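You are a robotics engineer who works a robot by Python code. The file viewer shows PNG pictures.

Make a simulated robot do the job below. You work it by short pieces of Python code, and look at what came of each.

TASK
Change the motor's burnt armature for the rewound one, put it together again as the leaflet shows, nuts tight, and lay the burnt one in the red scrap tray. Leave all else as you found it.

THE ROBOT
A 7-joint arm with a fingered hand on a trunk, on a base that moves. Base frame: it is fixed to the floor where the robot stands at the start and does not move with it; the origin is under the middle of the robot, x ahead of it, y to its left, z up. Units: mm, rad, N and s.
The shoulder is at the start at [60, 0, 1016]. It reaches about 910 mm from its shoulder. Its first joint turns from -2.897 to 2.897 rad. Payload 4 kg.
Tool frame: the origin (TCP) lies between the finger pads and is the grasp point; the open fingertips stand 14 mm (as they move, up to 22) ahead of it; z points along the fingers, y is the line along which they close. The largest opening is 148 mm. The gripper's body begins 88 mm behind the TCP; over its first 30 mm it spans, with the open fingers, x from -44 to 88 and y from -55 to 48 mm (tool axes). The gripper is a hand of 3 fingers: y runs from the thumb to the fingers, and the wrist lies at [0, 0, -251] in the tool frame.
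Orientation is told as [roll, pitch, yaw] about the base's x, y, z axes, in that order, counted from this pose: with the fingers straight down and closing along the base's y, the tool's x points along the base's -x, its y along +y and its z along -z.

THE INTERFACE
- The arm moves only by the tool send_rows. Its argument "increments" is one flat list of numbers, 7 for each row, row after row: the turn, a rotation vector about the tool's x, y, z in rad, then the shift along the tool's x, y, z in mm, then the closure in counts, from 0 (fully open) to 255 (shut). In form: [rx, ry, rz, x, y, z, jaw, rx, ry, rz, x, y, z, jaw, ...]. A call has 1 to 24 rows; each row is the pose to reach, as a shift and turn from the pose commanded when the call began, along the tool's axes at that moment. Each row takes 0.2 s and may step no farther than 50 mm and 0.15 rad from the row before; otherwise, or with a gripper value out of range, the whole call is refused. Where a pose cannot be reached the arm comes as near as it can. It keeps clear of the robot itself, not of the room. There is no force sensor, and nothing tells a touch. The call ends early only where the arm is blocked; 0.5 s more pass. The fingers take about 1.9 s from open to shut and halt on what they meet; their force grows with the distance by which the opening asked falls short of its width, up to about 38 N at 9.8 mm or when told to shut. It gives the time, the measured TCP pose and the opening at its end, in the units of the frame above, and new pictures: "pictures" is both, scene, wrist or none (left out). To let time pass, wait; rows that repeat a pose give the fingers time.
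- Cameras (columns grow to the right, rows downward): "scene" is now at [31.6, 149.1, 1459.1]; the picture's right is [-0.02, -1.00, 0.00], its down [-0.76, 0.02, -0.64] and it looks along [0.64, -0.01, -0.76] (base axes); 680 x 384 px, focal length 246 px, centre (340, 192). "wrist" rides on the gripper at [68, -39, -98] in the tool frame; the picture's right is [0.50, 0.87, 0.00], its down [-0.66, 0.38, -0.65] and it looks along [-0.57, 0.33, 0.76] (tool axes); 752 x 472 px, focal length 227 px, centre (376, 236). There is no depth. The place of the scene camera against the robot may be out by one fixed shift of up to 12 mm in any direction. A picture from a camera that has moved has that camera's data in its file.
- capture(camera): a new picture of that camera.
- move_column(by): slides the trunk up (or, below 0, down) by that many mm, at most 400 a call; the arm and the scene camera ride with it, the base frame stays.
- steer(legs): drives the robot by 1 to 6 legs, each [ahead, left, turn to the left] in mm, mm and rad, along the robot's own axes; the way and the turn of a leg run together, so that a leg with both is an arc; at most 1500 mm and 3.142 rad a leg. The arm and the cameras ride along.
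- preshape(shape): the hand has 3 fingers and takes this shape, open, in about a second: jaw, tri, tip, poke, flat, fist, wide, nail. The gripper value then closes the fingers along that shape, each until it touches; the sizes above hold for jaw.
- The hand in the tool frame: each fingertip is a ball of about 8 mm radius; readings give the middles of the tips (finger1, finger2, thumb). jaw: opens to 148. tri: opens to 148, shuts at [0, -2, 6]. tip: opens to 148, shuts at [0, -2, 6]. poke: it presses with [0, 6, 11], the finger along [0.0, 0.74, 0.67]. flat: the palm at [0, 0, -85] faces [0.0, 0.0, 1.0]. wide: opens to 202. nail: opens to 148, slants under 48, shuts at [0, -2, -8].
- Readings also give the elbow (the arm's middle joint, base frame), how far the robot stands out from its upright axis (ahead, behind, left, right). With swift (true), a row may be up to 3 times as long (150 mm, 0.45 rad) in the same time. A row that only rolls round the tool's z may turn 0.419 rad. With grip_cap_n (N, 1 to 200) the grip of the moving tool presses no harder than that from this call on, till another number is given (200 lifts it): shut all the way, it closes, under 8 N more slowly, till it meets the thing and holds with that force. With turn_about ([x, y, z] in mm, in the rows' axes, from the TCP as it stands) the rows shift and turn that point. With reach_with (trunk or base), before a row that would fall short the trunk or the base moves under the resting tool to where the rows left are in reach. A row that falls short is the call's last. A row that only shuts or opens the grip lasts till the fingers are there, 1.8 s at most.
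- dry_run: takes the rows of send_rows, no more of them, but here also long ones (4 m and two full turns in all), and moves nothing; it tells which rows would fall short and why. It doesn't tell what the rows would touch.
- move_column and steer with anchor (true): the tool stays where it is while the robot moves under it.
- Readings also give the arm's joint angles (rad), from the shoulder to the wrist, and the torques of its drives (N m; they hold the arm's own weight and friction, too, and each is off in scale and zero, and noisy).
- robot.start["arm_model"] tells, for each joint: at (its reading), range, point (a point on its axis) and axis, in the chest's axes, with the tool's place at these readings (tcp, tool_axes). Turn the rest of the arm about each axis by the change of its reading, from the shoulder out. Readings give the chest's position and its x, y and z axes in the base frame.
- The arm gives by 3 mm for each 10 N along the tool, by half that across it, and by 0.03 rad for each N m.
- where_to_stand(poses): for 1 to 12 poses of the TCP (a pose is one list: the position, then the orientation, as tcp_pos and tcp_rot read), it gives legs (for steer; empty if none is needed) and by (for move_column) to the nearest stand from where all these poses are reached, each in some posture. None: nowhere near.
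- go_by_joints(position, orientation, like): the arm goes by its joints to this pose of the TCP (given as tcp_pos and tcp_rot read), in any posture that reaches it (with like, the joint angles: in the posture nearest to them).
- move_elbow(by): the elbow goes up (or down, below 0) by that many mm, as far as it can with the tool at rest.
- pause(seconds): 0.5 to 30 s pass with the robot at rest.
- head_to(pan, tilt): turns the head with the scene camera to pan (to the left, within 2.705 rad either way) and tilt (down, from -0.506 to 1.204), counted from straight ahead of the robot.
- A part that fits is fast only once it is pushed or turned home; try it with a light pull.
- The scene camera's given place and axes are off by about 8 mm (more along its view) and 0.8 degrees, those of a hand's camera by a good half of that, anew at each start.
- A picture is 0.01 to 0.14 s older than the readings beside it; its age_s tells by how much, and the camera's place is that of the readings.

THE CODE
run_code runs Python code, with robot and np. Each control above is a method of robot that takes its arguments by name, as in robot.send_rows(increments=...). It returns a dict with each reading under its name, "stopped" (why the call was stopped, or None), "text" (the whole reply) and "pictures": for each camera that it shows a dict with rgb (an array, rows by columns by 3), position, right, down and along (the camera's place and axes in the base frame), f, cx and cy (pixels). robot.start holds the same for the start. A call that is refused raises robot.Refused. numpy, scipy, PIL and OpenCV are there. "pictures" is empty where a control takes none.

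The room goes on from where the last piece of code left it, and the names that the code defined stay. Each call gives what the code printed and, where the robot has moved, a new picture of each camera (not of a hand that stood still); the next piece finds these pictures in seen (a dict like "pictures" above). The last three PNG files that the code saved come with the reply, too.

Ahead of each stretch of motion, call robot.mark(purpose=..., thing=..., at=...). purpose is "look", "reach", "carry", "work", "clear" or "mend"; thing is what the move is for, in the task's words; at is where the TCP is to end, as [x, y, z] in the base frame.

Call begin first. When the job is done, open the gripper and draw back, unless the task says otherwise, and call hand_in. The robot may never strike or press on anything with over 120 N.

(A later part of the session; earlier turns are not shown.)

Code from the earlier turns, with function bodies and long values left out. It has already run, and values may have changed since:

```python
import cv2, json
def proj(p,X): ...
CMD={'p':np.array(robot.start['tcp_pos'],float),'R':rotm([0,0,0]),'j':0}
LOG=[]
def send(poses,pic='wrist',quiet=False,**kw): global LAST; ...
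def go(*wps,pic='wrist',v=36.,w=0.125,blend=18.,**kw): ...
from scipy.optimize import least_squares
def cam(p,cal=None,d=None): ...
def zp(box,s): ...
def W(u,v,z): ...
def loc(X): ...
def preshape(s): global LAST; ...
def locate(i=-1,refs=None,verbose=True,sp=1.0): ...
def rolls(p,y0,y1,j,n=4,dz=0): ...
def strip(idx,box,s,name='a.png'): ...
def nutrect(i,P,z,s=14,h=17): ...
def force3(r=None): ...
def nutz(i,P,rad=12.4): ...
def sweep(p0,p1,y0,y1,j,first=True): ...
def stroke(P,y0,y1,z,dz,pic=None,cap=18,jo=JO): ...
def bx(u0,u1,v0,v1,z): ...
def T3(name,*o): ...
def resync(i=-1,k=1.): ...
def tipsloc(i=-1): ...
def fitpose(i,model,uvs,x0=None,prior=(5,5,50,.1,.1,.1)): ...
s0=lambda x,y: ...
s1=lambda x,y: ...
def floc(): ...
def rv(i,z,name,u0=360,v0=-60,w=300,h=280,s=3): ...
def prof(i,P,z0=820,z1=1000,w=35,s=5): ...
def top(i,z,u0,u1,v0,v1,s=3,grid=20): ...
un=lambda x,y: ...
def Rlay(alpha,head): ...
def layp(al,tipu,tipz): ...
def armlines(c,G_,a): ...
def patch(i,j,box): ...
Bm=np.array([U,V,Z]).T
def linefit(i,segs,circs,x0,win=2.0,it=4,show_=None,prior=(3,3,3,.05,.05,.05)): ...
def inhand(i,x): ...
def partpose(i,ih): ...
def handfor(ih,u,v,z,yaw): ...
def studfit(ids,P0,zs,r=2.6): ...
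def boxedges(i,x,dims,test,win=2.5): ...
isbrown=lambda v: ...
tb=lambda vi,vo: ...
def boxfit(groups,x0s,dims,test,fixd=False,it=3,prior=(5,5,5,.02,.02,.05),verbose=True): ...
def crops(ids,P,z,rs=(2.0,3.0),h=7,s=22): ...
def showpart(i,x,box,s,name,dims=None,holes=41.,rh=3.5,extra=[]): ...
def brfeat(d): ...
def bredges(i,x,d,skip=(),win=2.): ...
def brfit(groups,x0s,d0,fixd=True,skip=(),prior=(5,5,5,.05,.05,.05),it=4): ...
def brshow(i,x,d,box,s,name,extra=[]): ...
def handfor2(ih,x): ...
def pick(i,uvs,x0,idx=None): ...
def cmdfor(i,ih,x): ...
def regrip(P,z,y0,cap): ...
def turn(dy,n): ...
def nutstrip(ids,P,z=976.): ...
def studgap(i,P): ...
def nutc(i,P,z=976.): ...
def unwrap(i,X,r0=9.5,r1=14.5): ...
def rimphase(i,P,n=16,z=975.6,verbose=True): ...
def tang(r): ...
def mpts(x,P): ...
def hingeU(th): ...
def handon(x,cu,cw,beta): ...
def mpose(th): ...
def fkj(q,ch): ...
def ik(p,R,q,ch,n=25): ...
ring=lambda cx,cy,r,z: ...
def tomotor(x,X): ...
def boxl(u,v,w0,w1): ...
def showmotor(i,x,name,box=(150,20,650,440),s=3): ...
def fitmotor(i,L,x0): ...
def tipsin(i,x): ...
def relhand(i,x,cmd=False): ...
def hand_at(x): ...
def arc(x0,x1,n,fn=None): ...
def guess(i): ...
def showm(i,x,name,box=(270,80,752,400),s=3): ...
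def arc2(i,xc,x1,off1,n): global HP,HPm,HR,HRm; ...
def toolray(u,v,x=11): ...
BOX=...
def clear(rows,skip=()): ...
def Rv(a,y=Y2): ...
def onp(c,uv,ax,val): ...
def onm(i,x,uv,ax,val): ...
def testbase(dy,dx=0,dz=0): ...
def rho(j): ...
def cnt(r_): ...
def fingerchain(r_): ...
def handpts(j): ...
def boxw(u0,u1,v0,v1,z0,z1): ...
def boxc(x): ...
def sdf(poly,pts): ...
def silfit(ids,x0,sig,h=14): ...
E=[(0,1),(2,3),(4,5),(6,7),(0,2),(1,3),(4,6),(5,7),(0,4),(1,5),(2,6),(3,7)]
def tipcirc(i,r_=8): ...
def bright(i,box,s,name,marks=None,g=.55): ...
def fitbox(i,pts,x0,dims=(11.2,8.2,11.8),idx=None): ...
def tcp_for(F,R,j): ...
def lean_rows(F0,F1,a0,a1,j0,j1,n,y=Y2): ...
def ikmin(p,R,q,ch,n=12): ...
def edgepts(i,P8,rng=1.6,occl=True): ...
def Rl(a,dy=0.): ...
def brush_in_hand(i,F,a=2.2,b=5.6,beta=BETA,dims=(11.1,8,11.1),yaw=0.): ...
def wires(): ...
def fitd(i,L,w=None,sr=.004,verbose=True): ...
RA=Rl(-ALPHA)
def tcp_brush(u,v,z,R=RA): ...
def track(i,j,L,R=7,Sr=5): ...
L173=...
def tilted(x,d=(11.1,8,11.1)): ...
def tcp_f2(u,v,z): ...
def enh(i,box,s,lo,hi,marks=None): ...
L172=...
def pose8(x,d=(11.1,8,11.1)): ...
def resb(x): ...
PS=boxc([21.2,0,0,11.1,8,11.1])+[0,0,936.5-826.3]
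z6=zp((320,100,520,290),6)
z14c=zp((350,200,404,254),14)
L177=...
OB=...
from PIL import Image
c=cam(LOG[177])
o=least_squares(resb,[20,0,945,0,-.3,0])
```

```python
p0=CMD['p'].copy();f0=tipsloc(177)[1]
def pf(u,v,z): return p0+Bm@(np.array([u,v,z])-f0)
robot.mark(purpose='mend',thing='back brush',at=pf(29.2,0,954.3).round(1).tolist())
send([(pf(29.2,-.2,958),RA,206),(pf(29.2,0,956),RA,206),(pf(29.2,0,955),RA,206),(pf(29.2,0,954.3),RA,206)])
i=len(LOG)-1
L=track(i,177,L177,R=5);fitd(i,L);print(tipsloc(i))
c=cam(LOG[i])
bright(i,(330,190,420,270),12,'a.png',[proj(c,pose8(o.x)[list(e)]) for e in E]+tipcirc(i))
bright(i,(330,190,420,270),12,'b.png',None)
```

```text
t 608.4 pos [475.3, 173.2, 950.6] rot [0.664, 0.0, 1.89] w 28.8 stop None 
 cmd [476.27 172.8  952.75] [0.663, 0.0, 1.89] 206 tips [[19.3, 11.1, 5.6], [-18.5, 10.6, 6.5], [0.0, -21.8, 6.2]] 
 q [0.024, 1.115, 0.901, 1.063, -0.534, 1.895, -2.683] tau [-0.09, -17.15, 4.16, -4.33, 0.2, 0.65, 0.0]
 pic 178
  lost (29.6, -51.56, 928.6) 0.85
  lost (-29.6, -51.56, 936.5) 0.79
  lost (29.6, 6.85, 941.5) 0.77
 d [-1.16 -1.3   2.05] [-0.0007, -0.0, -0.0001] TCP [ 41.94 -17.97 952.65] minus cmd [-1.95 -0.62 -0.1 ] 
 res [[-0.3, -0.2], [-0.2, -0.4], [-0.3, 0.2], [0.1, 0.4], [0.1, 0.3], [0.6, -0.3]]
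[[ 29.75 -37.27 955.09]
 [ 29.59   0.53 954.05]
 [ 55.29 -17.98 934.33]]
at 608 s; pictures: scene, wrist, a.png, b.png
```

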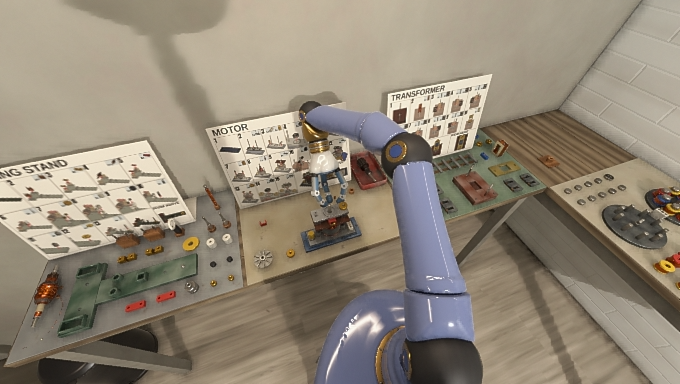

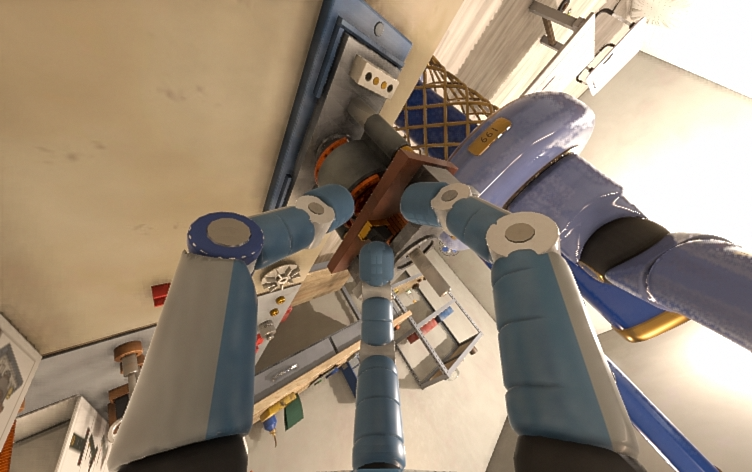

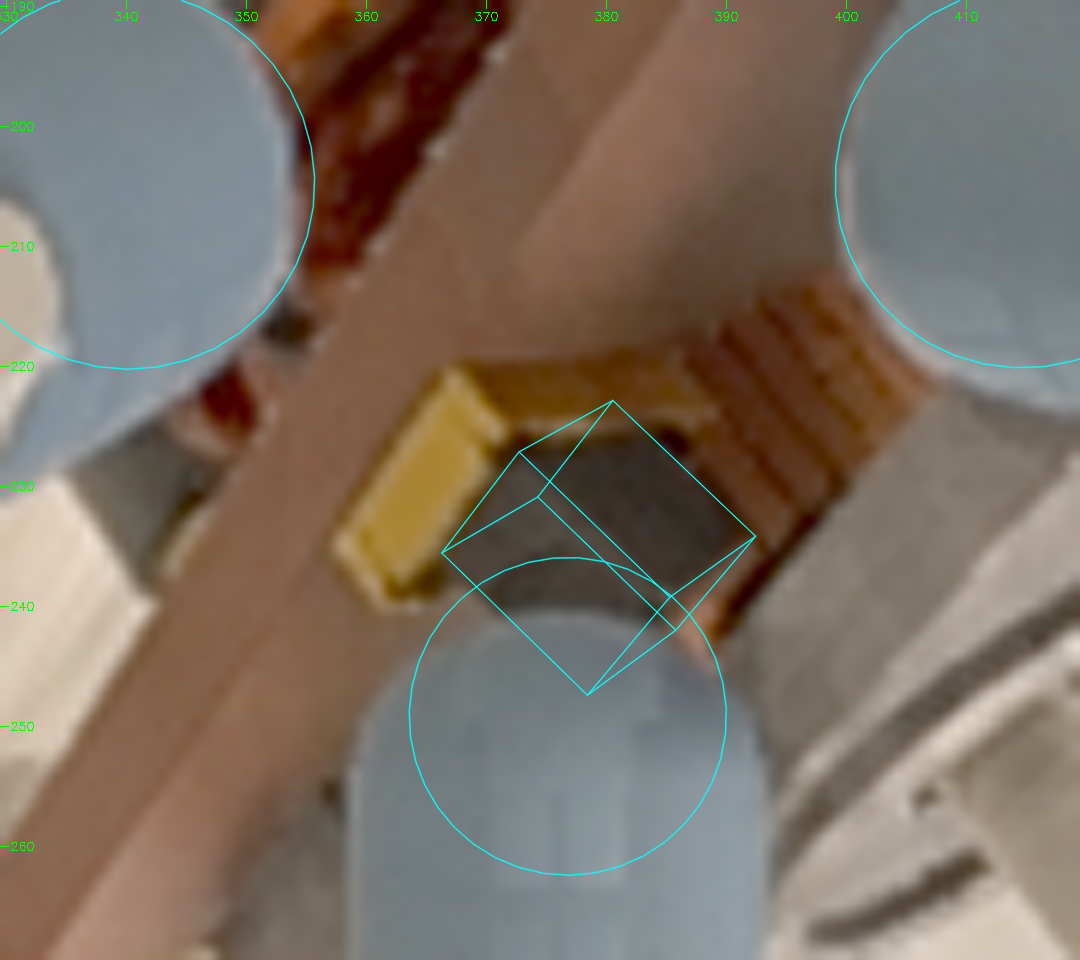

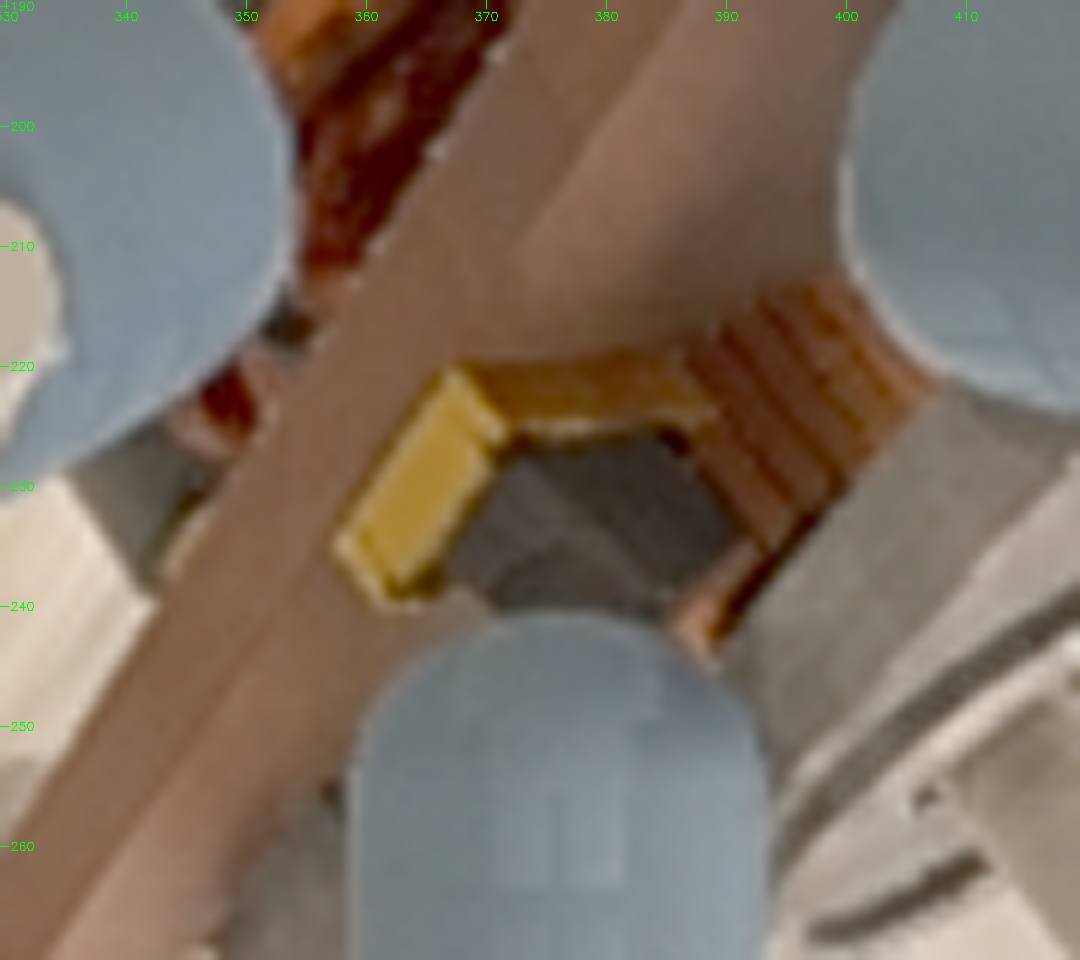

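```python
rows_=[]
for i in range(160,179):
    p=LOG[i]
    if p['cam']!='wrist': print(i,'scene');continue
    c=cam(p);X=W(21,0,940);uv=proj(c,X);print(i,np.round(uv,1),'dist',round(np.linalg.norm(X-c['position'])),'cam at',loc(c['position']).round(0))
```

```text
160 [-6316.4   217.7] dist 164 cam at [160.  86. 934.]
161 [104.  366.9] dist 95 cam at [ 53.  89. 945.]
162 [186.1 291.5] dist 96 cam at [ 66.  84. 931.]
163 [ -8.3 338.6] dist 98 cam at [ 65.  84. 963.]
164 [181.  297.7] dist 96 cam at [ 65.  85. 932.]
165 [180.8 297.8] dist 96 cam at [ 65.  85. 932.]
166 [188.9 297.2] dist 95 cam at [ 64.  84. 931.]
167 [110.1 315.8] dist 96 cam at [ 65.  85. 947.]
168 [376.9 190.2] dist 154 cam at [ 133.  -65. 1023.]
169 [397.9 211.5] dist 146 cam at [ 137.  -65. 1001.]
170 [391.9 213.5] dist 138 cam at [129. -64. 999.]
171 [384.7 213.6] dist 134 cam at [ 122.  -64. 1000.]
172 [385.9 215. ] dist 134 cam at [123. -64. 998.]
173 [379.2 189.1] dist 153 cam at [ 134.  -64. 1021.]
174 [386.6 226.7] dist 148 cam at [134. -77. 999.]
175 [381.8 228.7] dist 144 cam at [129. -77. 998.]
176 [377.6 189.1] dist 154 cam at [ 134.  -64. 1022.]
177 [368.4 224.7] dist 152 cam at [ 128.  -83. 1008.]
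178 [374.4 230.1] dist 149 cam at [ 129.  -82. 1001.]
at 608 s; pictures: none, as the robot has not moved
```

```python
def cropat(i,X,h=22,s=12,marks=None,g=.55):
    c=cam(LOG[i]);uv=proj(c,X);x,y=int(round(uv[0])),int(round(uv[1]))
    bright(i,(x-h,y-h,x+h,y+h),s,'t.png',marks,g=g);I=np.array(Image.open('t.png'));cv2.putText(I,str(i),(I.shape[1]-50,I.shape[0]-10),0,.6,(0,255,0),2);return I
X=W(21,0,941)
Image.fromarray(np.vstack([np.hstack([cropat(i,X) for i in r]) for r in[(168,169,170),(171,172,173)]])).save('a.png')
Image.fromarray(np.vstack([np.hstack([cropat(i,X) for i in r]) for r in[(174,175,176),(177,178,162)]])).save('b.png')
```

```text
at 608 s; pictures: a.png, t.png, b.png
```

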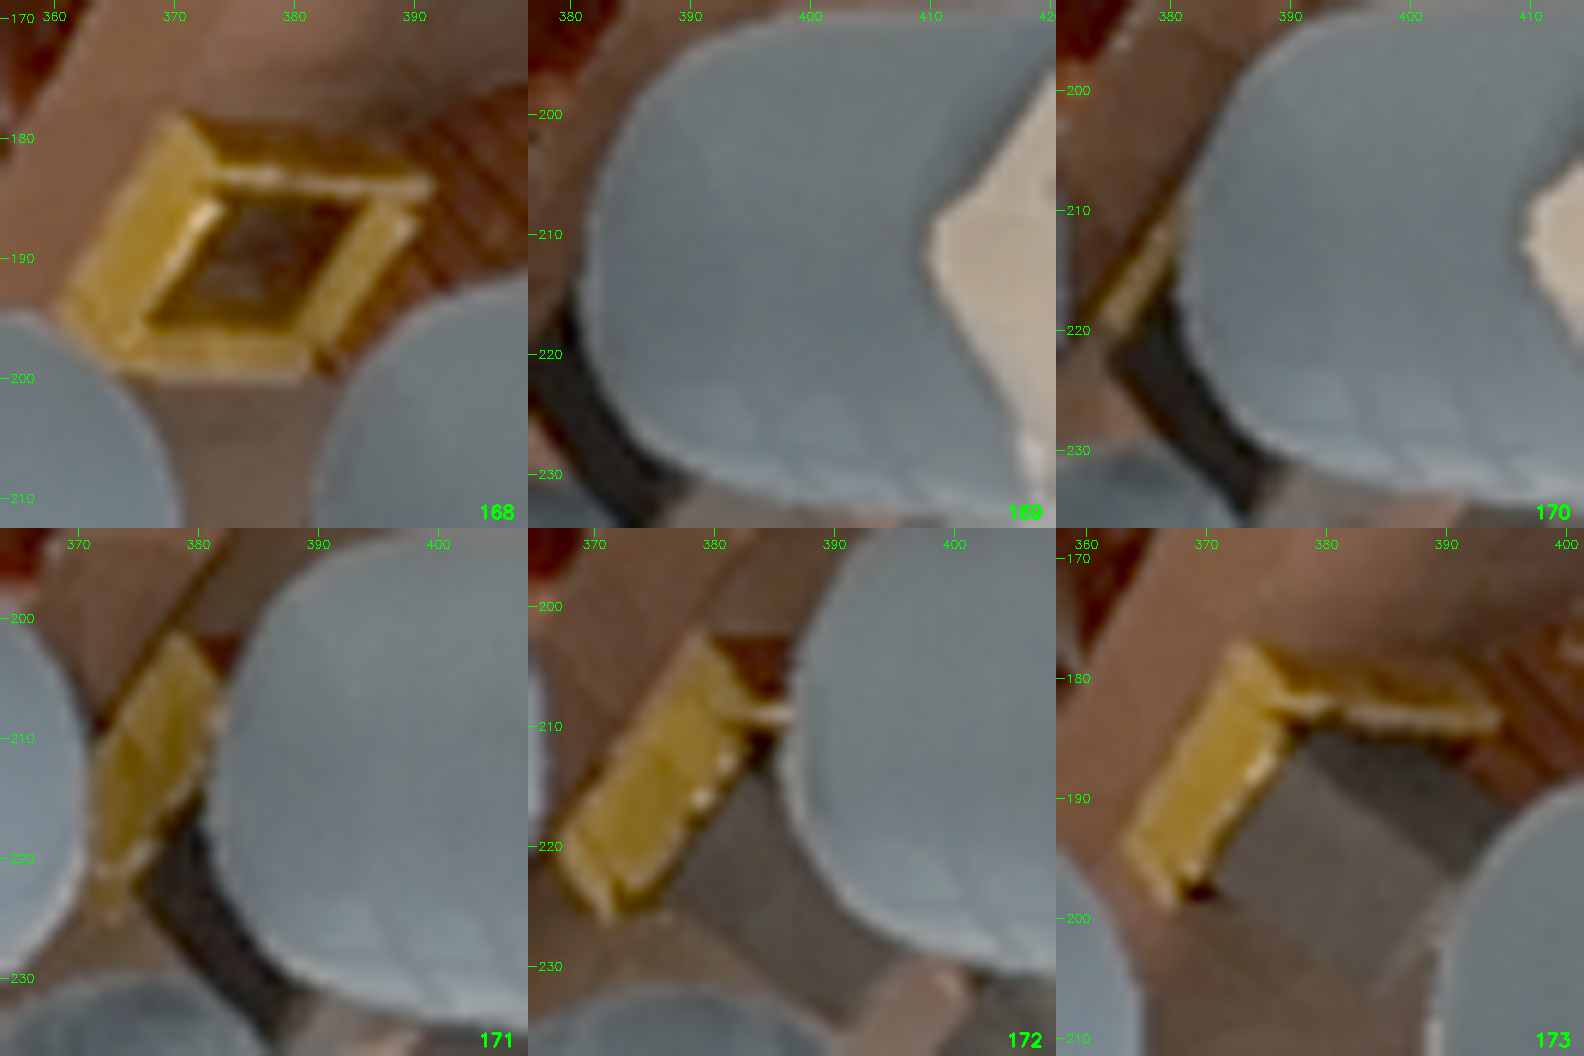

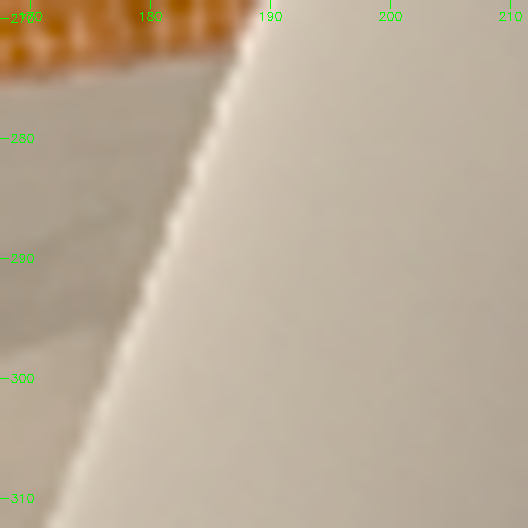

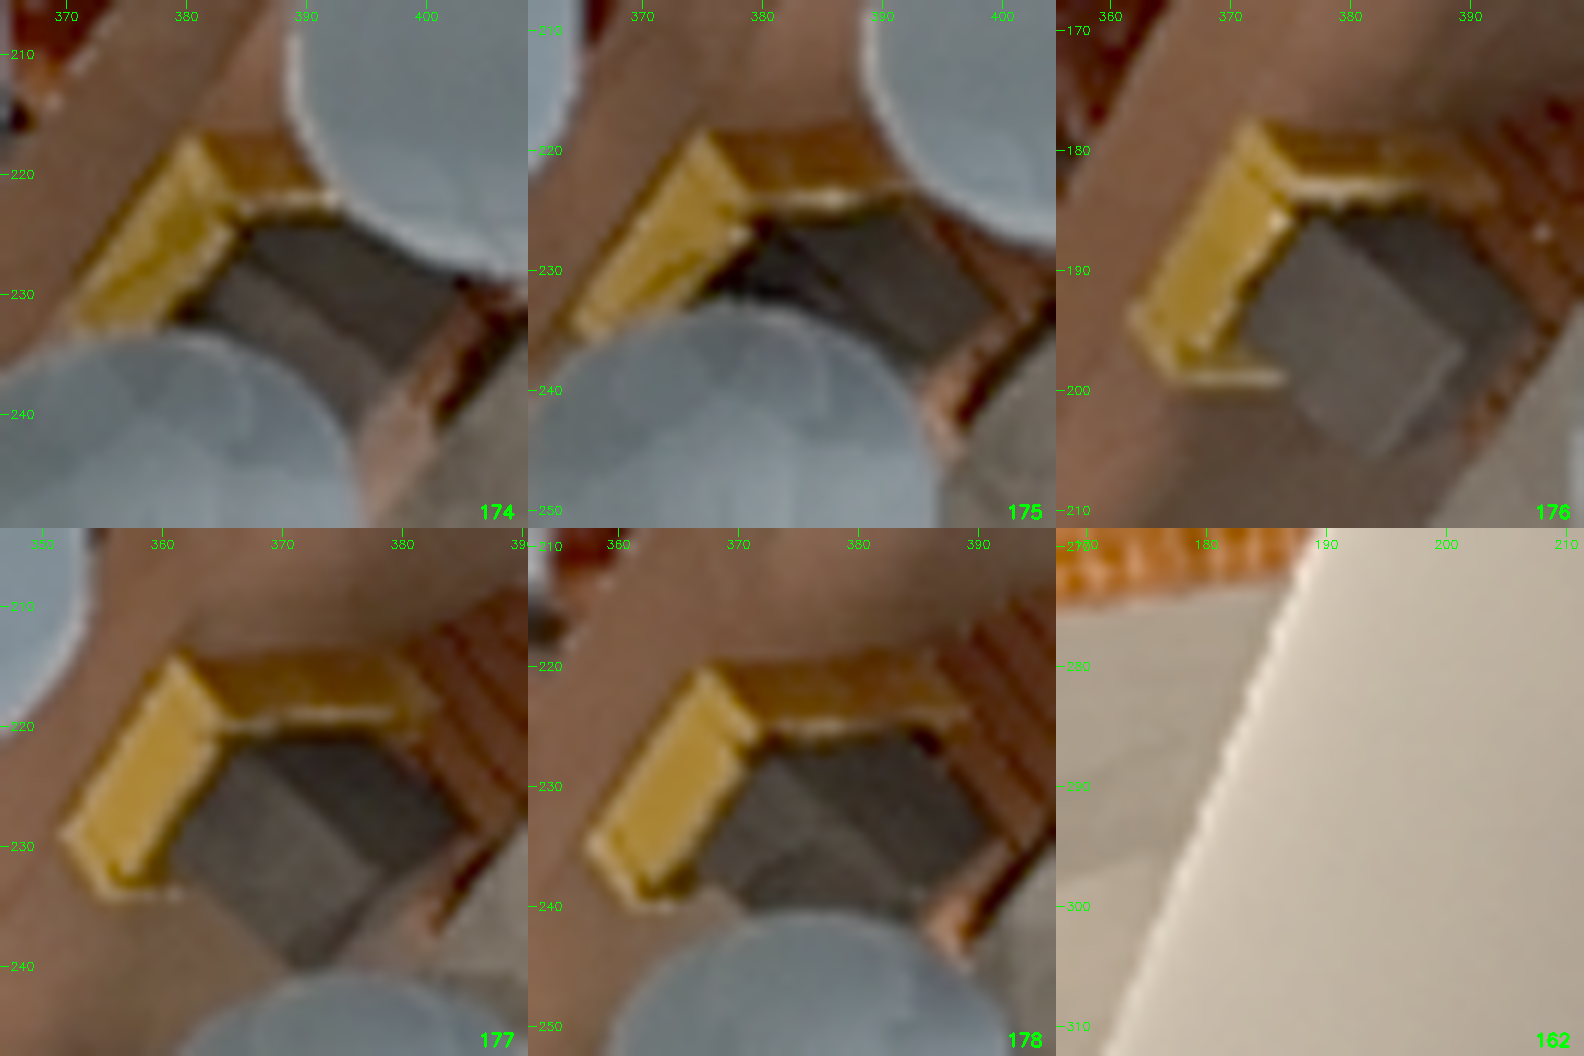

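```python
print(BOX)
for i in range(168,179):
    if 'T' in LOG[i]: print(i,tipsloc(i).round(1).tolist(),'cmd',loc(LOG[i]['cp']).round(1),LOG[i]['tips'].tolist())
```

```text
{'foot': (-38, 38, -100, 100, 826, 847), 'body': (-29, 29, -51, 51, 847, 928), 'plate': (-29.6, 29.6, -51.6, 51.6, 928.6, 936.5), 'caps': (-29, 29, -8, 8, 936, 952), 'brk': (-20, 20, -52, 52, 936, 962.7), 'shaft': (-4.5, 4.5, -4.5, 4.5, 962, 995.5), 'nutR': (-12, 14, -53.6, -27.6, 962, 977), 'studL': (-3, 3, 38, 44, 962, 976.5), 'capac': (-9, 9, 54, 72, 847, 880), 'peg': (135, 146, -65, -53, 826, 840), 'bearing': (168.6, 198, -12, 17, 826, 836), 'mat': (-75, 260, -300, 270, 800, 826.3), 'fan': (-45, 15, 195, 255, 826, 846), 'nutL': (-38, -12, 126, 152, 826, 841)}
168 [[38.7, -11.9, 972.0], [39.3, 10.2, 972.6], [54.7, -0.9, 961.8]] cmd [ 50.   1. 972.] [[11.2, 6.3, 5.7], [-10.9, 6.4, 4.8], [0.0, -12.5, 4.0]]
169 [[41.7, -11.5, 951.1], [42.2, 10.6, 951.7], [57.6, -0.4, 940.8]] cmd [ 53.    1.  951.5] [[11.2, 6.3, 5.7], [-10.9, 6.4, 4.8], [0.0, -12.5, 4.0]]
170 [[33.4, -10.9, 949.2], [33.9, 11.2, 949.9], [49.3, 0.2, 938.9]] cmd [ 45.   1. 950.] [[11.2, 6.3, 5.7], [-10.9, 6.4, 4.8], [0.0, -12.5, 4.0]]
171 [[26.8, -11.0, 949.4], [27.4, 11.1, 950.2], [42.8, 0.2, 939.3]] cmd [ 38.4   0.7 950. ] [[11.2, 6.3, 5.7], [-10.9, 6.4, 4.8], [0.0, -12.5, 4.0]]
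172 [[27.9, -12.7, 949.3], [26.6, 13.4, 950.2], [45.3, -1.0, 933.4]] cmd [ 37.7   0.4 948.3] [[12.7, 6.4, 4.7], [-13.3, 8.1, 4.8], [0.9, -17.0, 6.5]]
173 [[37.3, -12.9, 972.5], [37.7, 14.0, 971.9], [57.1, -0.2, 955.9]] cmd [ 50.   1. 971.] [[13.9, 8.7, 5.7], [-13.0, 8.3, 5.8], [0.9, -17.0, 6.5]]
174 [[36.6, -26.0, 950.7], [36.9, 0.9, 950.2], [56.4, -13.2, 934.1]] cmd [ 47.9 -12.1 949.4] [[13.9, 8.7, 5.7], [-13.0, 8.3, 5.8], [0.9, -17.0, 6.5]]
175 [[31.4, -26.3, 949.8], [31.7, 0.6, 949.4], [51.2, -13.4, 933.3]] cmd [ 42.9 -12.6 948.8] [[13.9, 8.7, 5.7], [-13.0, 8.3, 5.8], [0.9, -17.0, 6.5]]
176 [[35.4, -19.2, 975.1], [35.4, 18.6, 973.9], [61.1, -0.1, 954.3]] cmd [ 50.   1. 971.] [[19.3, 11.1, 5.6], [-18.5, 10.6, 6.5], [0.0, -21.8, 6.2]]
177 [[29.3, -38.3, 961.1], [29.2, -0.5, 960.0], [54.9, -19.1, 940.4]] cmd [ 43.8 -17.9 958.5] [[19.3, 11.1, 5.6], [-18.5, 10.6, 6.5], [0.0, -21.8, 6.2]]
178 [[29.8, -37.3, 955.1], [29.6, 0.5, 954.0], [55.3, -18.0, 934.3]] cmd [ 43.9 -17.4 952.8] [[19.3, 11.1, 5.6], [-18.5, 10.6, 6.5], [0.0, -21.8, 6.2]]
at 608 s; pictures: none, as the robot has not moved
```

```python
offA=np.array([-2.4,-.6,0.])
def tf(u,v,z,j): return tcp_for(W(u,v,z),RA,j)-Bm@offA
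robot.mark(purpose='mend',thing='back brush',at=tf(27.5,.5,949,228).round(1).tolist())
r=go((CMD['p']+Bm@[5,2,0],RA,206),(tf(35,.5,950,226),RA,226,10),(tf(27.5,.5,949,228),RA,228,4),v=10,blend=3)
i=len(LOG)-1
L=track(i,177,L177,R=5);fitd(i,L);print(tipsloc(i))
c=cam(LOG[i])
bright(i,(345,180,435,260),12,'a.png',[proj(c,pose8(o.x)[list(e)]) for e in E]+tipcirc(i))
```

```text
t 609.9 pos [465.3, 189.1, 948.5] rot [0.664, 0.002, 1.89] w 17.1 stop None 
 cmd [466.82 189.11 948.69] [0.663, 0.0, 1.89] 228.0 tips [[13.0, 7.2, 5.4], [-13.2, 7.0, 4.8], [-0.1, -15.4, 5.3]] 
 q [0.012, 1.127, 0.937, 1.087, -0.541, 1.878, -2.63] tau [0.12, -16.98, 4.5, -4.2, 0.34, 0.67, -0.03]
 pic 179
  lost (29.6, -51.56, 928.6) 0.61
  lost (29.6, -51.56, 936.5) 0.84
  lost (-29.6, -51.56, 936.5) 0.64
  lost (29.6, -6.85, 941.5) -0.02
  lost (29.6, 6.85, 936.5) 0.67
  lost (29.6, 6.85, 941.5) 0.74
 d [-2.02 -0.09 -0.4 ] [-0.0072, -0.0003, -0.0037] TCP [ 36.57   1.47 948.1 ] minus cmd [-3.47  0.37 -0.59] 
 res [[-0.5, -0.5], [-0.2, -0.1], [0.6, 0.5]]
[[ 27.53 -11.49 948.41]
 [ 28.15  14.71 948.51]
 [ 45.44   1.42 934.44]]
at 610 s; pictures: scene, wrist, a.png
```

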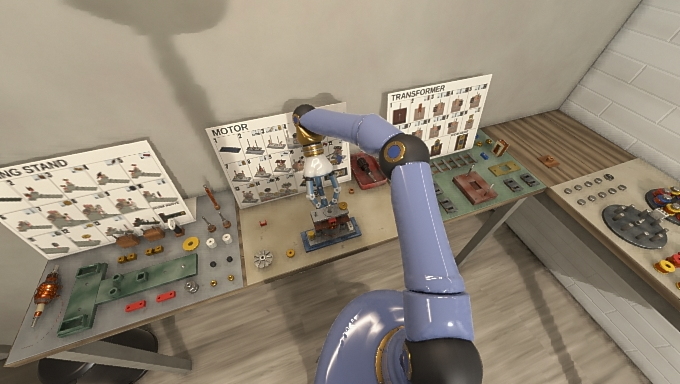

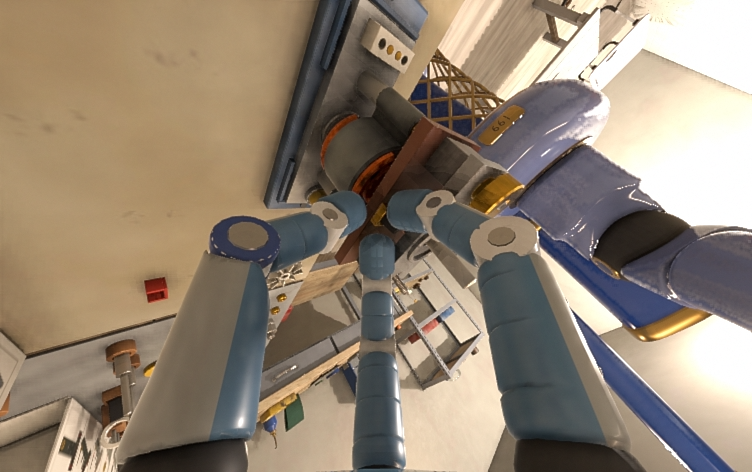

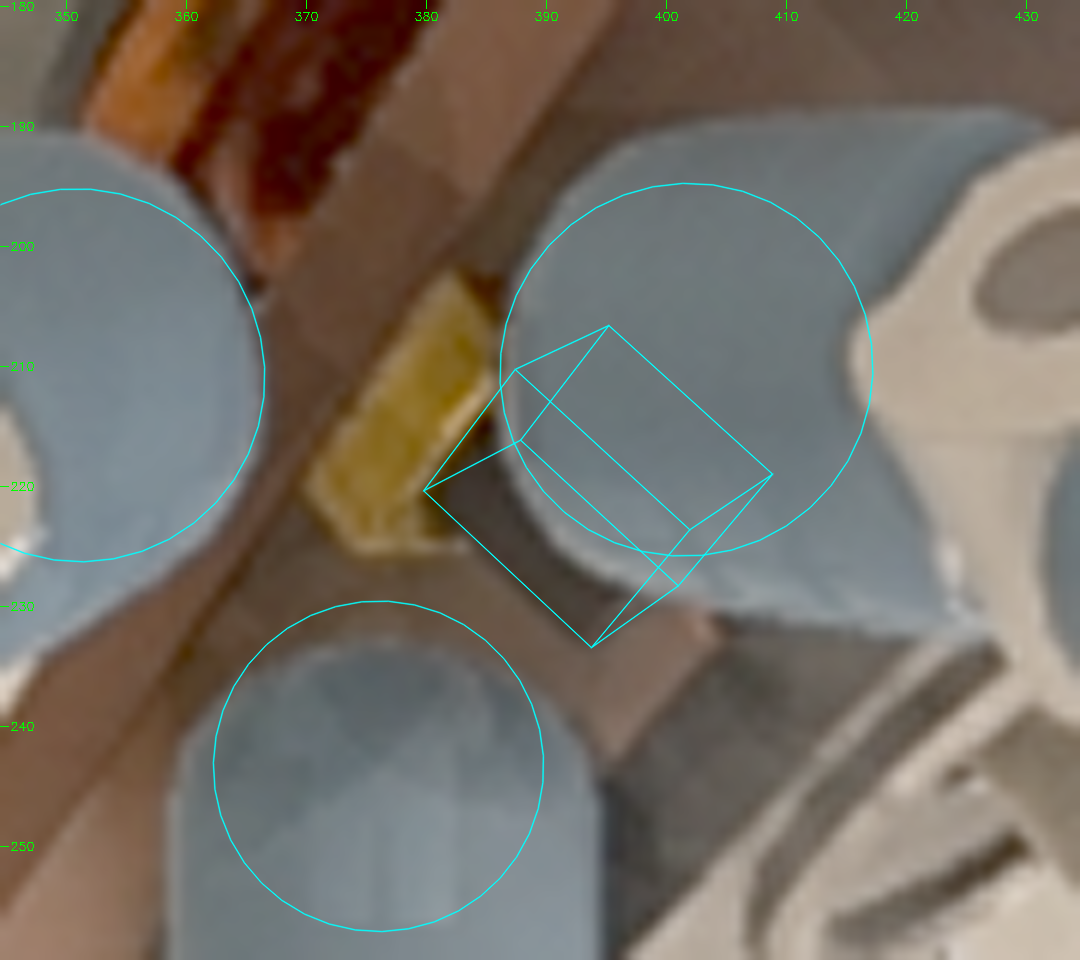

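```python
i=179
print(L172)
L=track(i,172,L172,R=5);fitd(i,L);print(tipsloc(i))
c=cam(LOG[i])
bright(i,(330,100,500,290),6,'a.png',[proj(c,w_) for w_ in wires()])
print(fingerchain(15),fingerchain(12.5))
```

```text
[((29.6, -51.56, 928.6), (420.3333333333333, 115.83333333333333)), ((29.6, -51.56, 936.5), (430.8333333333333, 125.33333333333333)), ((-29.6, -51.56, 936.5), (478.33333333333337, 147.83333333333334)), ((29.6, 51.56, 928.6), (331.1666666666667, 257.0)), ((29.6, 51.56, 936.5), (336.6666666666667, 265.33333333333337)), ((20.4, -51.9, 954.5), (467.0, 153.66666666666666)), ((20.4, -51.9, 962.5), (479.83333333333337, 164.83333333333331)), ((29.6, -6.85, 936.5), (378.94444444444446, 202.05555555555554)), ((29.6, 6.85, 936.5), (366.72222222222223, 219.66666666666666)), ((29.6, 6.85, 941.5), (371.1666666666667, 226.88888888888889))]
  lost (29.6, -6.85, 936.5) 0.76
  lost (29.6, 6.85, 941.5) 0.75
 d [-1.19 -0.98  0.25] [-0.0033, 0.0098, -0.0078] TCP [ 37.4    0.59 948.75] minus cmd [-2.64 -0.51  0.06] 
 res [[0.5, 1.7], [-1.4, 0.0], [0.9, 0.9], [-0.8, -0.9], [-0.9, -0.3], [0.4, -1.1], [0.4, -0.9], [0.8, 0.6]]
[[ 28.31 -12.34 949.09]
 [ 29.04  13.86 949.29]
 [ 46.13   0.55 935.  ]]
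[(15, 6, 8), (np.float64(26.3), np.float64(-15.4), 9.3), (np.float64(48.0), np.float64(-43.6), 13), (38, -95, 14)] [(12.5, 6, 8), (np.float64(24.05), np.float64(-14.9), 9.3), (np.float64(46.214285714285715), np.float64(-43.02857142857143), 13), (38, -95, 14)]
at 610 s; pictures: a.png
```

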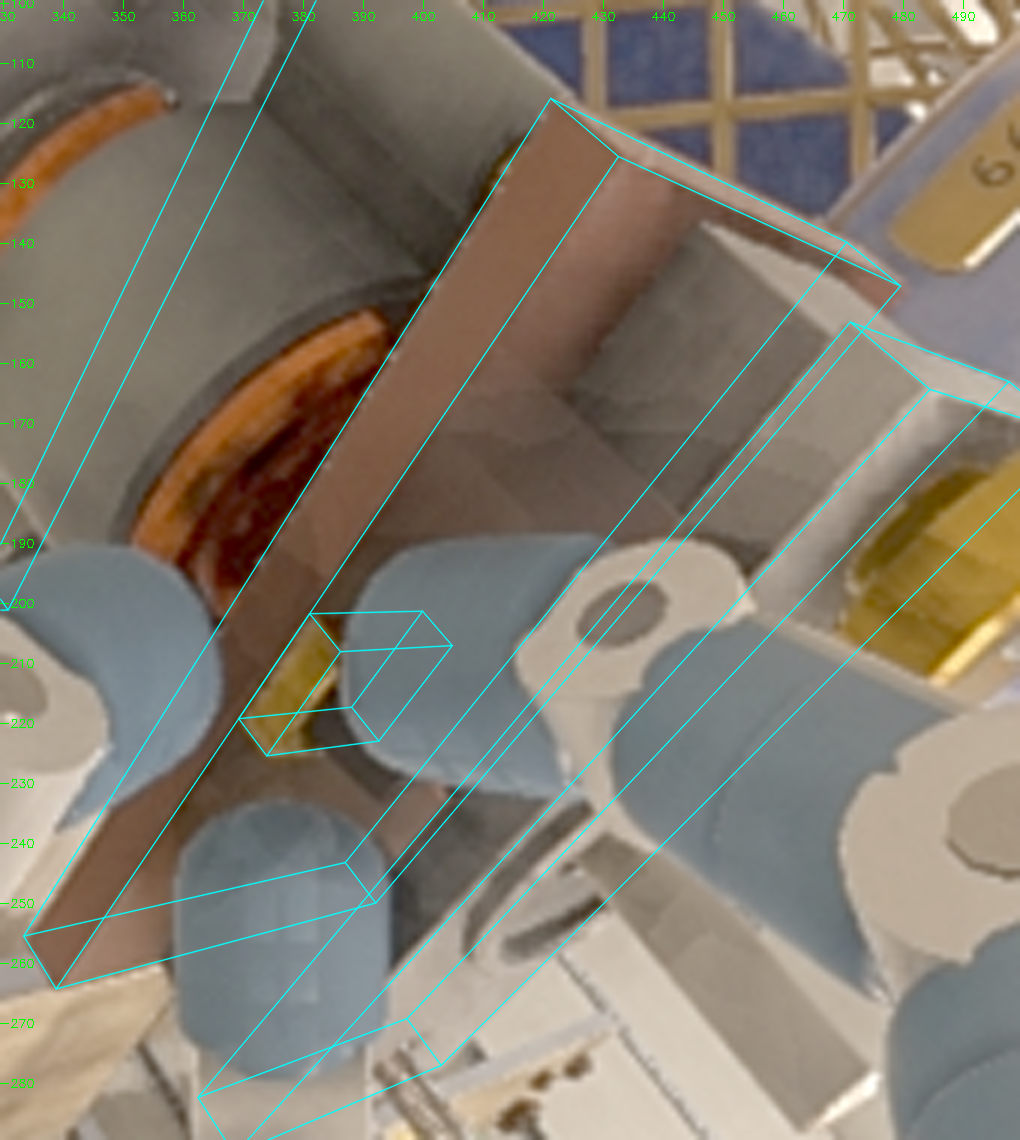

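```python
p0=CMD['p'].copy()
robot.mark(purpose='mend',thing='back brush',at=(p0+Bm@[-3.1,0,.4]).round(1).tolist())
send([(p0+Bm@[-1.5,0,.1],RA,229),(p0+Bm@[-2.4,0,.2],RA,236),(p0+Bm@[-3,0,.4],RA,243),(p0+Bm@[-3.1,0,.4],RA,248),(p0+Bm@[-3.1,0,.4],RA,248)],grip_cap_n=3)
i=len(LOG)-1
L=track(i,172,L172,R=5);fitd(i,L);print(tipsloc(i))
c=cam(LOG[i])
bright(i,(345,180,435,260),12,'a.png',[proj(c,pose8(o.x)[list(e)]) for e in E]+tipcirc(i))
```

```text
t 612.3 pos [463.4, 187.4, 949.7] rot [0.664, 0.0, 1.89] w 7.0 stop None 
 cmd [463.88 188.14 949.09] [0.663, 0.0, 1.89] 248 tips [[8.4, 3.7, 5.1], [-8.2, 5.2, 3.5], [-0.6, -8.5, 5.5]] 
 q [0.021, 1.121, 0.939, 1.105, -0.536, 1.873, -2.628] tau [0.03, -17.31, 4.48, -3.83, 0.32, 0.57, 0.0]
 pic 180
  lost (29.6, 51.56, 928.6) 0.35
  lost (29.6, -6.85, 936.5) 0.29
  lost (29.6, 6.85, 936.5) 0.1
  lost (29.6, 6.85, 941.5) 0.04
 d [-0.76 -0.63  0.34] [-0.0017, -0.0062, -0.0029] TCP [ 35.5   -0.08 950.04] minus cmd [-1.45 -1.18  0.95] 
 res [[-0.9, 0.7], [-0.7, 0.6], [-0.7, 0.1], [-0.4, -1.0], [0.9, -0.4], [1.4, -0.3]]
[[ 29.43  -8.47 948.28]
 [ 29.26   8.14 950.43]
 [ 38.86   0.5  940.49]]
at 612 s; pictures: scene, wrist, a.png
```

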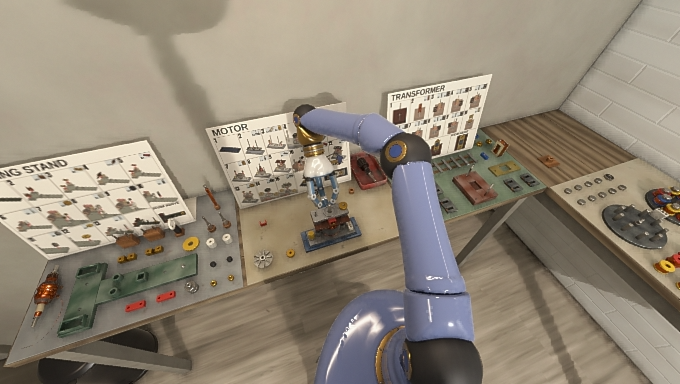

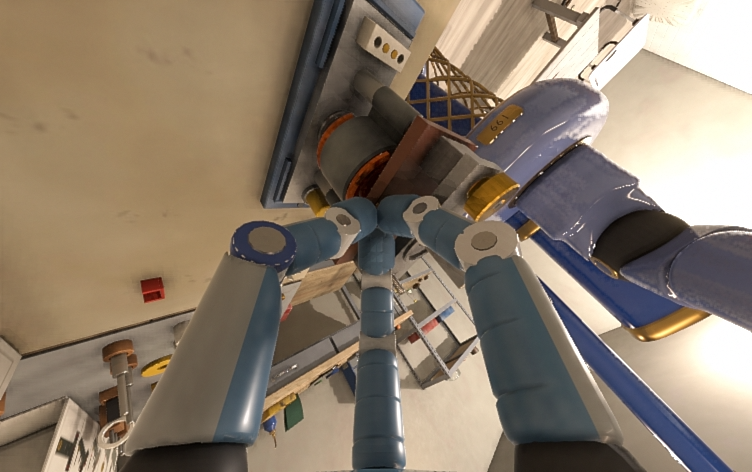

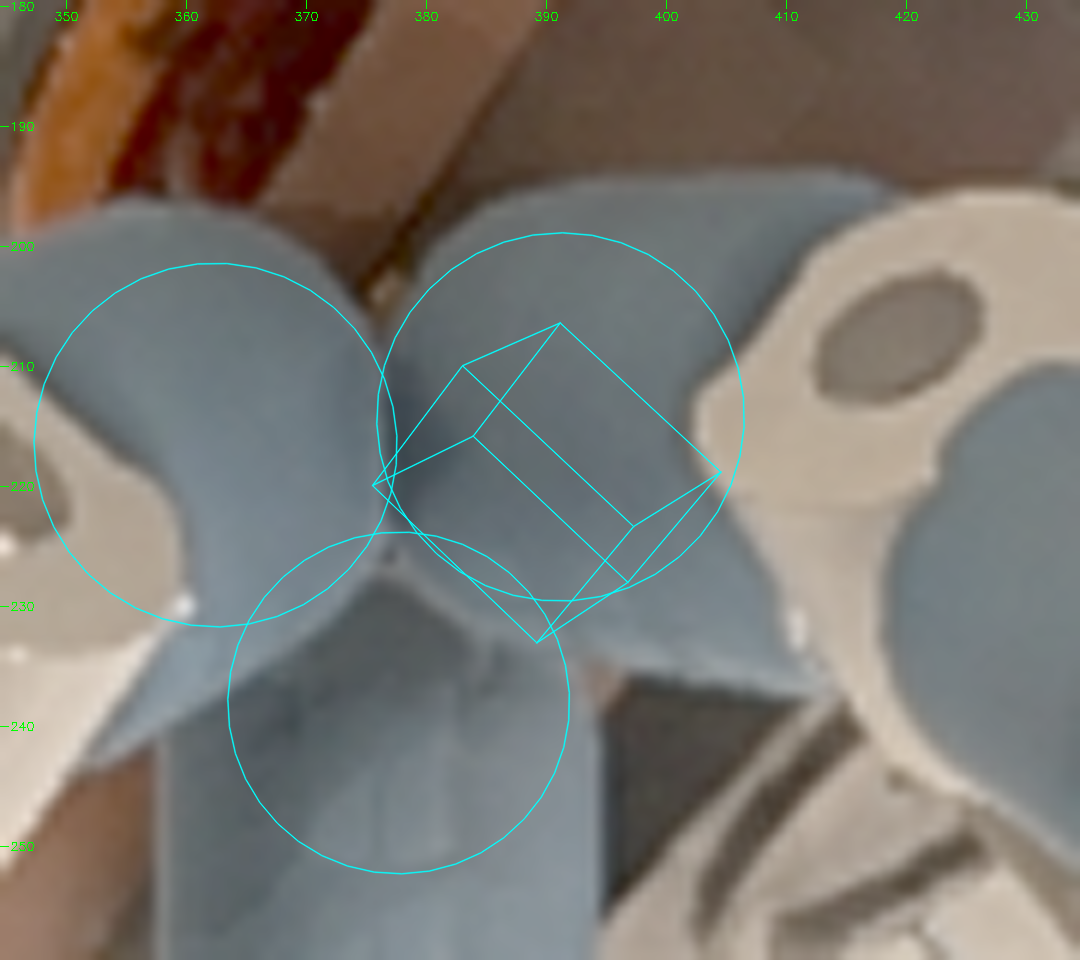

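```python
p0=CMD['p'].copy()
robot.mark(purpose='mend',thing='back brush',at=W(48,1,966).round(1).tolist())
go((p0+Bm@[6,0,-.3],RA,246,5),(W(48,1,966),RA,212),v=12,blend=3)
i=len(LOG)-1
L=track(i,173,L173,R=5);fitd(i,L);print(tipsloc(i))
c=cam(LOG[i]);X=W(21,0,941)
Image.fromarray(np.hstack([cropat(i,X,h=24,s=14,marks=[proj(c,pose8(o.x)[list(e)]) for e in E]),cropat(i,X,h=24,s=14)])).save('a.png')
```

```text
t 613.6 pos [473.7, 191.1, 964.6] rot [0.663, 0.0, 1.889] w 23.9 stop None 
 cmd [474.41 191.51 966.  ] [0.663, 0.0, 1.89] 212.0 tips [[16.5, 10.3, 5.8], [-16.7, 10.4, 5.5], [-0.3, -19.8, 6.0]] 
 q [-0.014, 1.126, 0.935, 1.009, -0.538, 1.937, -2.649] tau [-0.1, -17.43, 4.27, -3.97, 0.22, 0.63, 0.04]
 pic 181
  lost (29.6, -51.56, 928.6) 0.68
  lost (-29.6, -51.56, 936.5) 0.76
  lost (12.4, -6.85, 941.5) 0.5
  lost (29.6, 6.85, 936.5) 0.66
  lost (29.6, 6.85, 941.5) 0.83
 d [-0.25 -0.68  2.64] [-0.0052, -0.0003, -0.0007] TCP [ 46.95   0.16 967.24] minus cmd [-1.05 -0.84  1.24] 
 res [[-0.8, -0.2], [0.4, 0.5], [0.3, 0.4], [-0.4, -0.8], [0.5, -0.0]]
[[ 35.24 -16.32 969.09]
 [ 35.39  16.88 969.21]
 [ 58.87   0.35 950.33]]
at 614 s; pictures: scene, wrist, t.png, a.png
```

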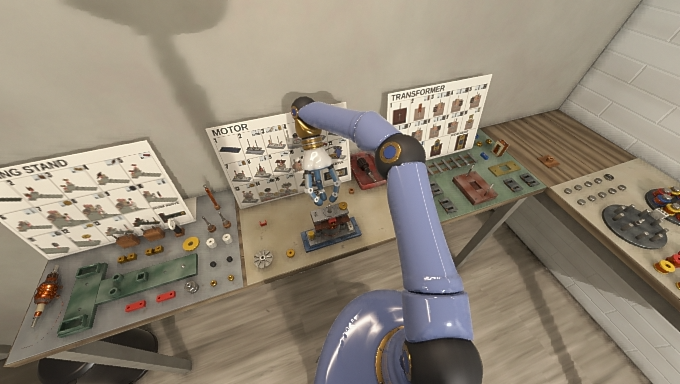

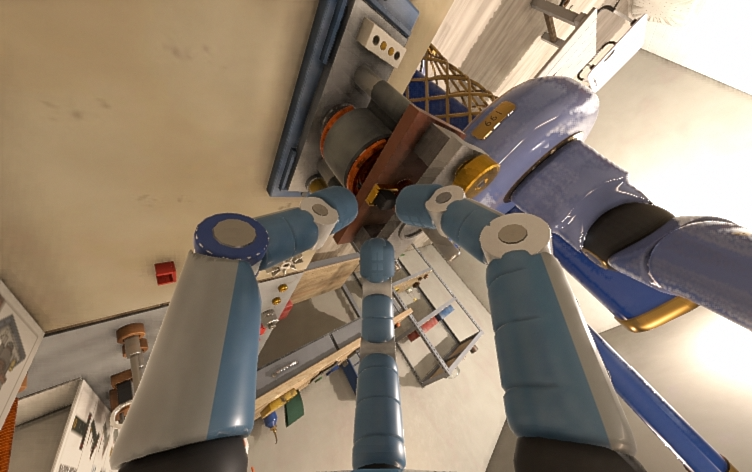

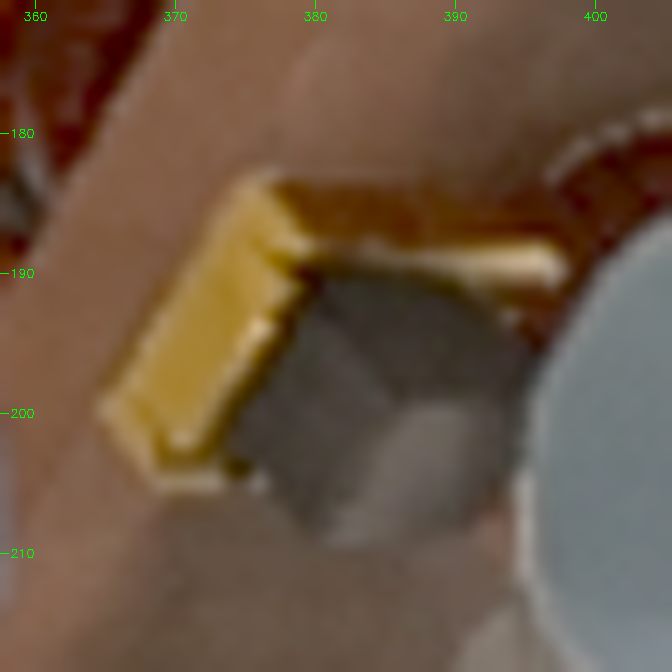

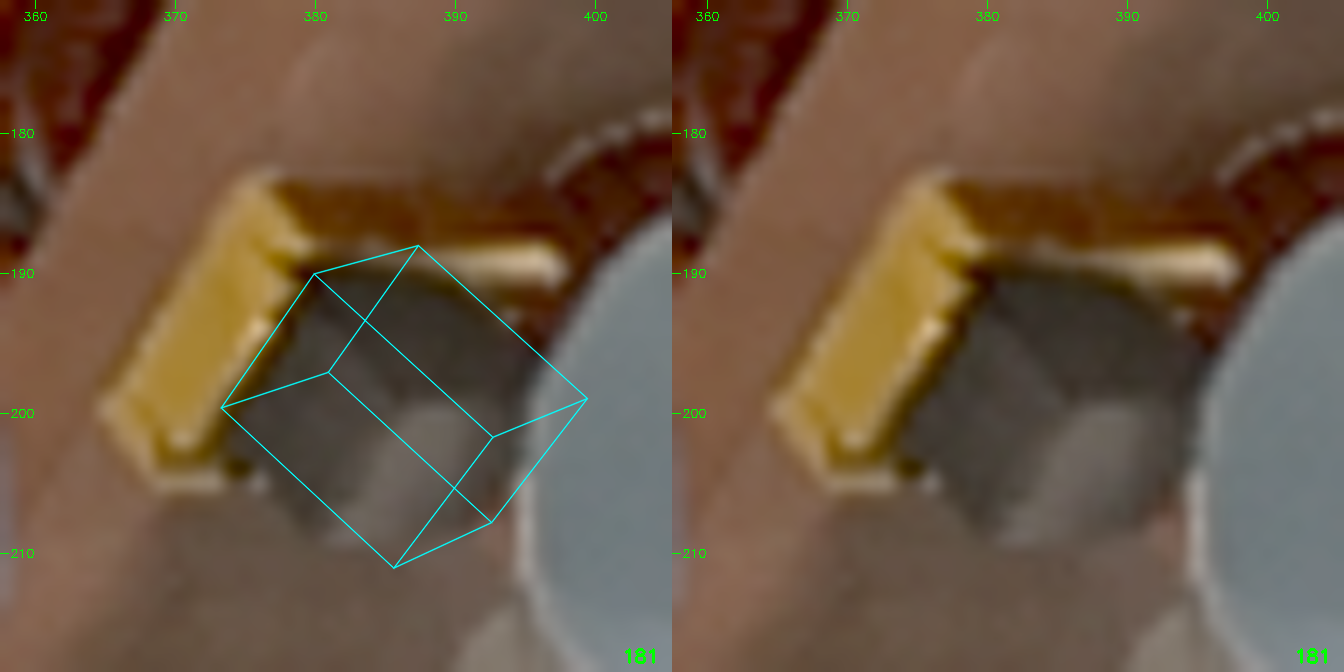

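```python
i=181;c=cam(LOG[i]);X=W(21,0,941)
mk=[proj(c,PS[list(e)]) for e in E]+[proj(c,w_) for w_ in boxw(12.8,29.6,-6.85,6.85,936.5,941.5)]
Image.fromarray(np.hstack([cropat(i,X,h=24,s=16,marks=mk,g=.45),cropat(i,X,h=24,s=16,g=.45)])).save('a.png')
print(np.round([loc(onp(c,uv,1,-4)) for uv in[(386,199),(380,191.5)]],1), np.round(loc(onp(c,(380.3,209),1,4)),1))
```

```text
[[-437.9  -44.4  948.9]
 [-438.   -44.4  942.1]] [-435.9  -36.6  949.3]
at 614 s; pictures: t.png, a.png
```

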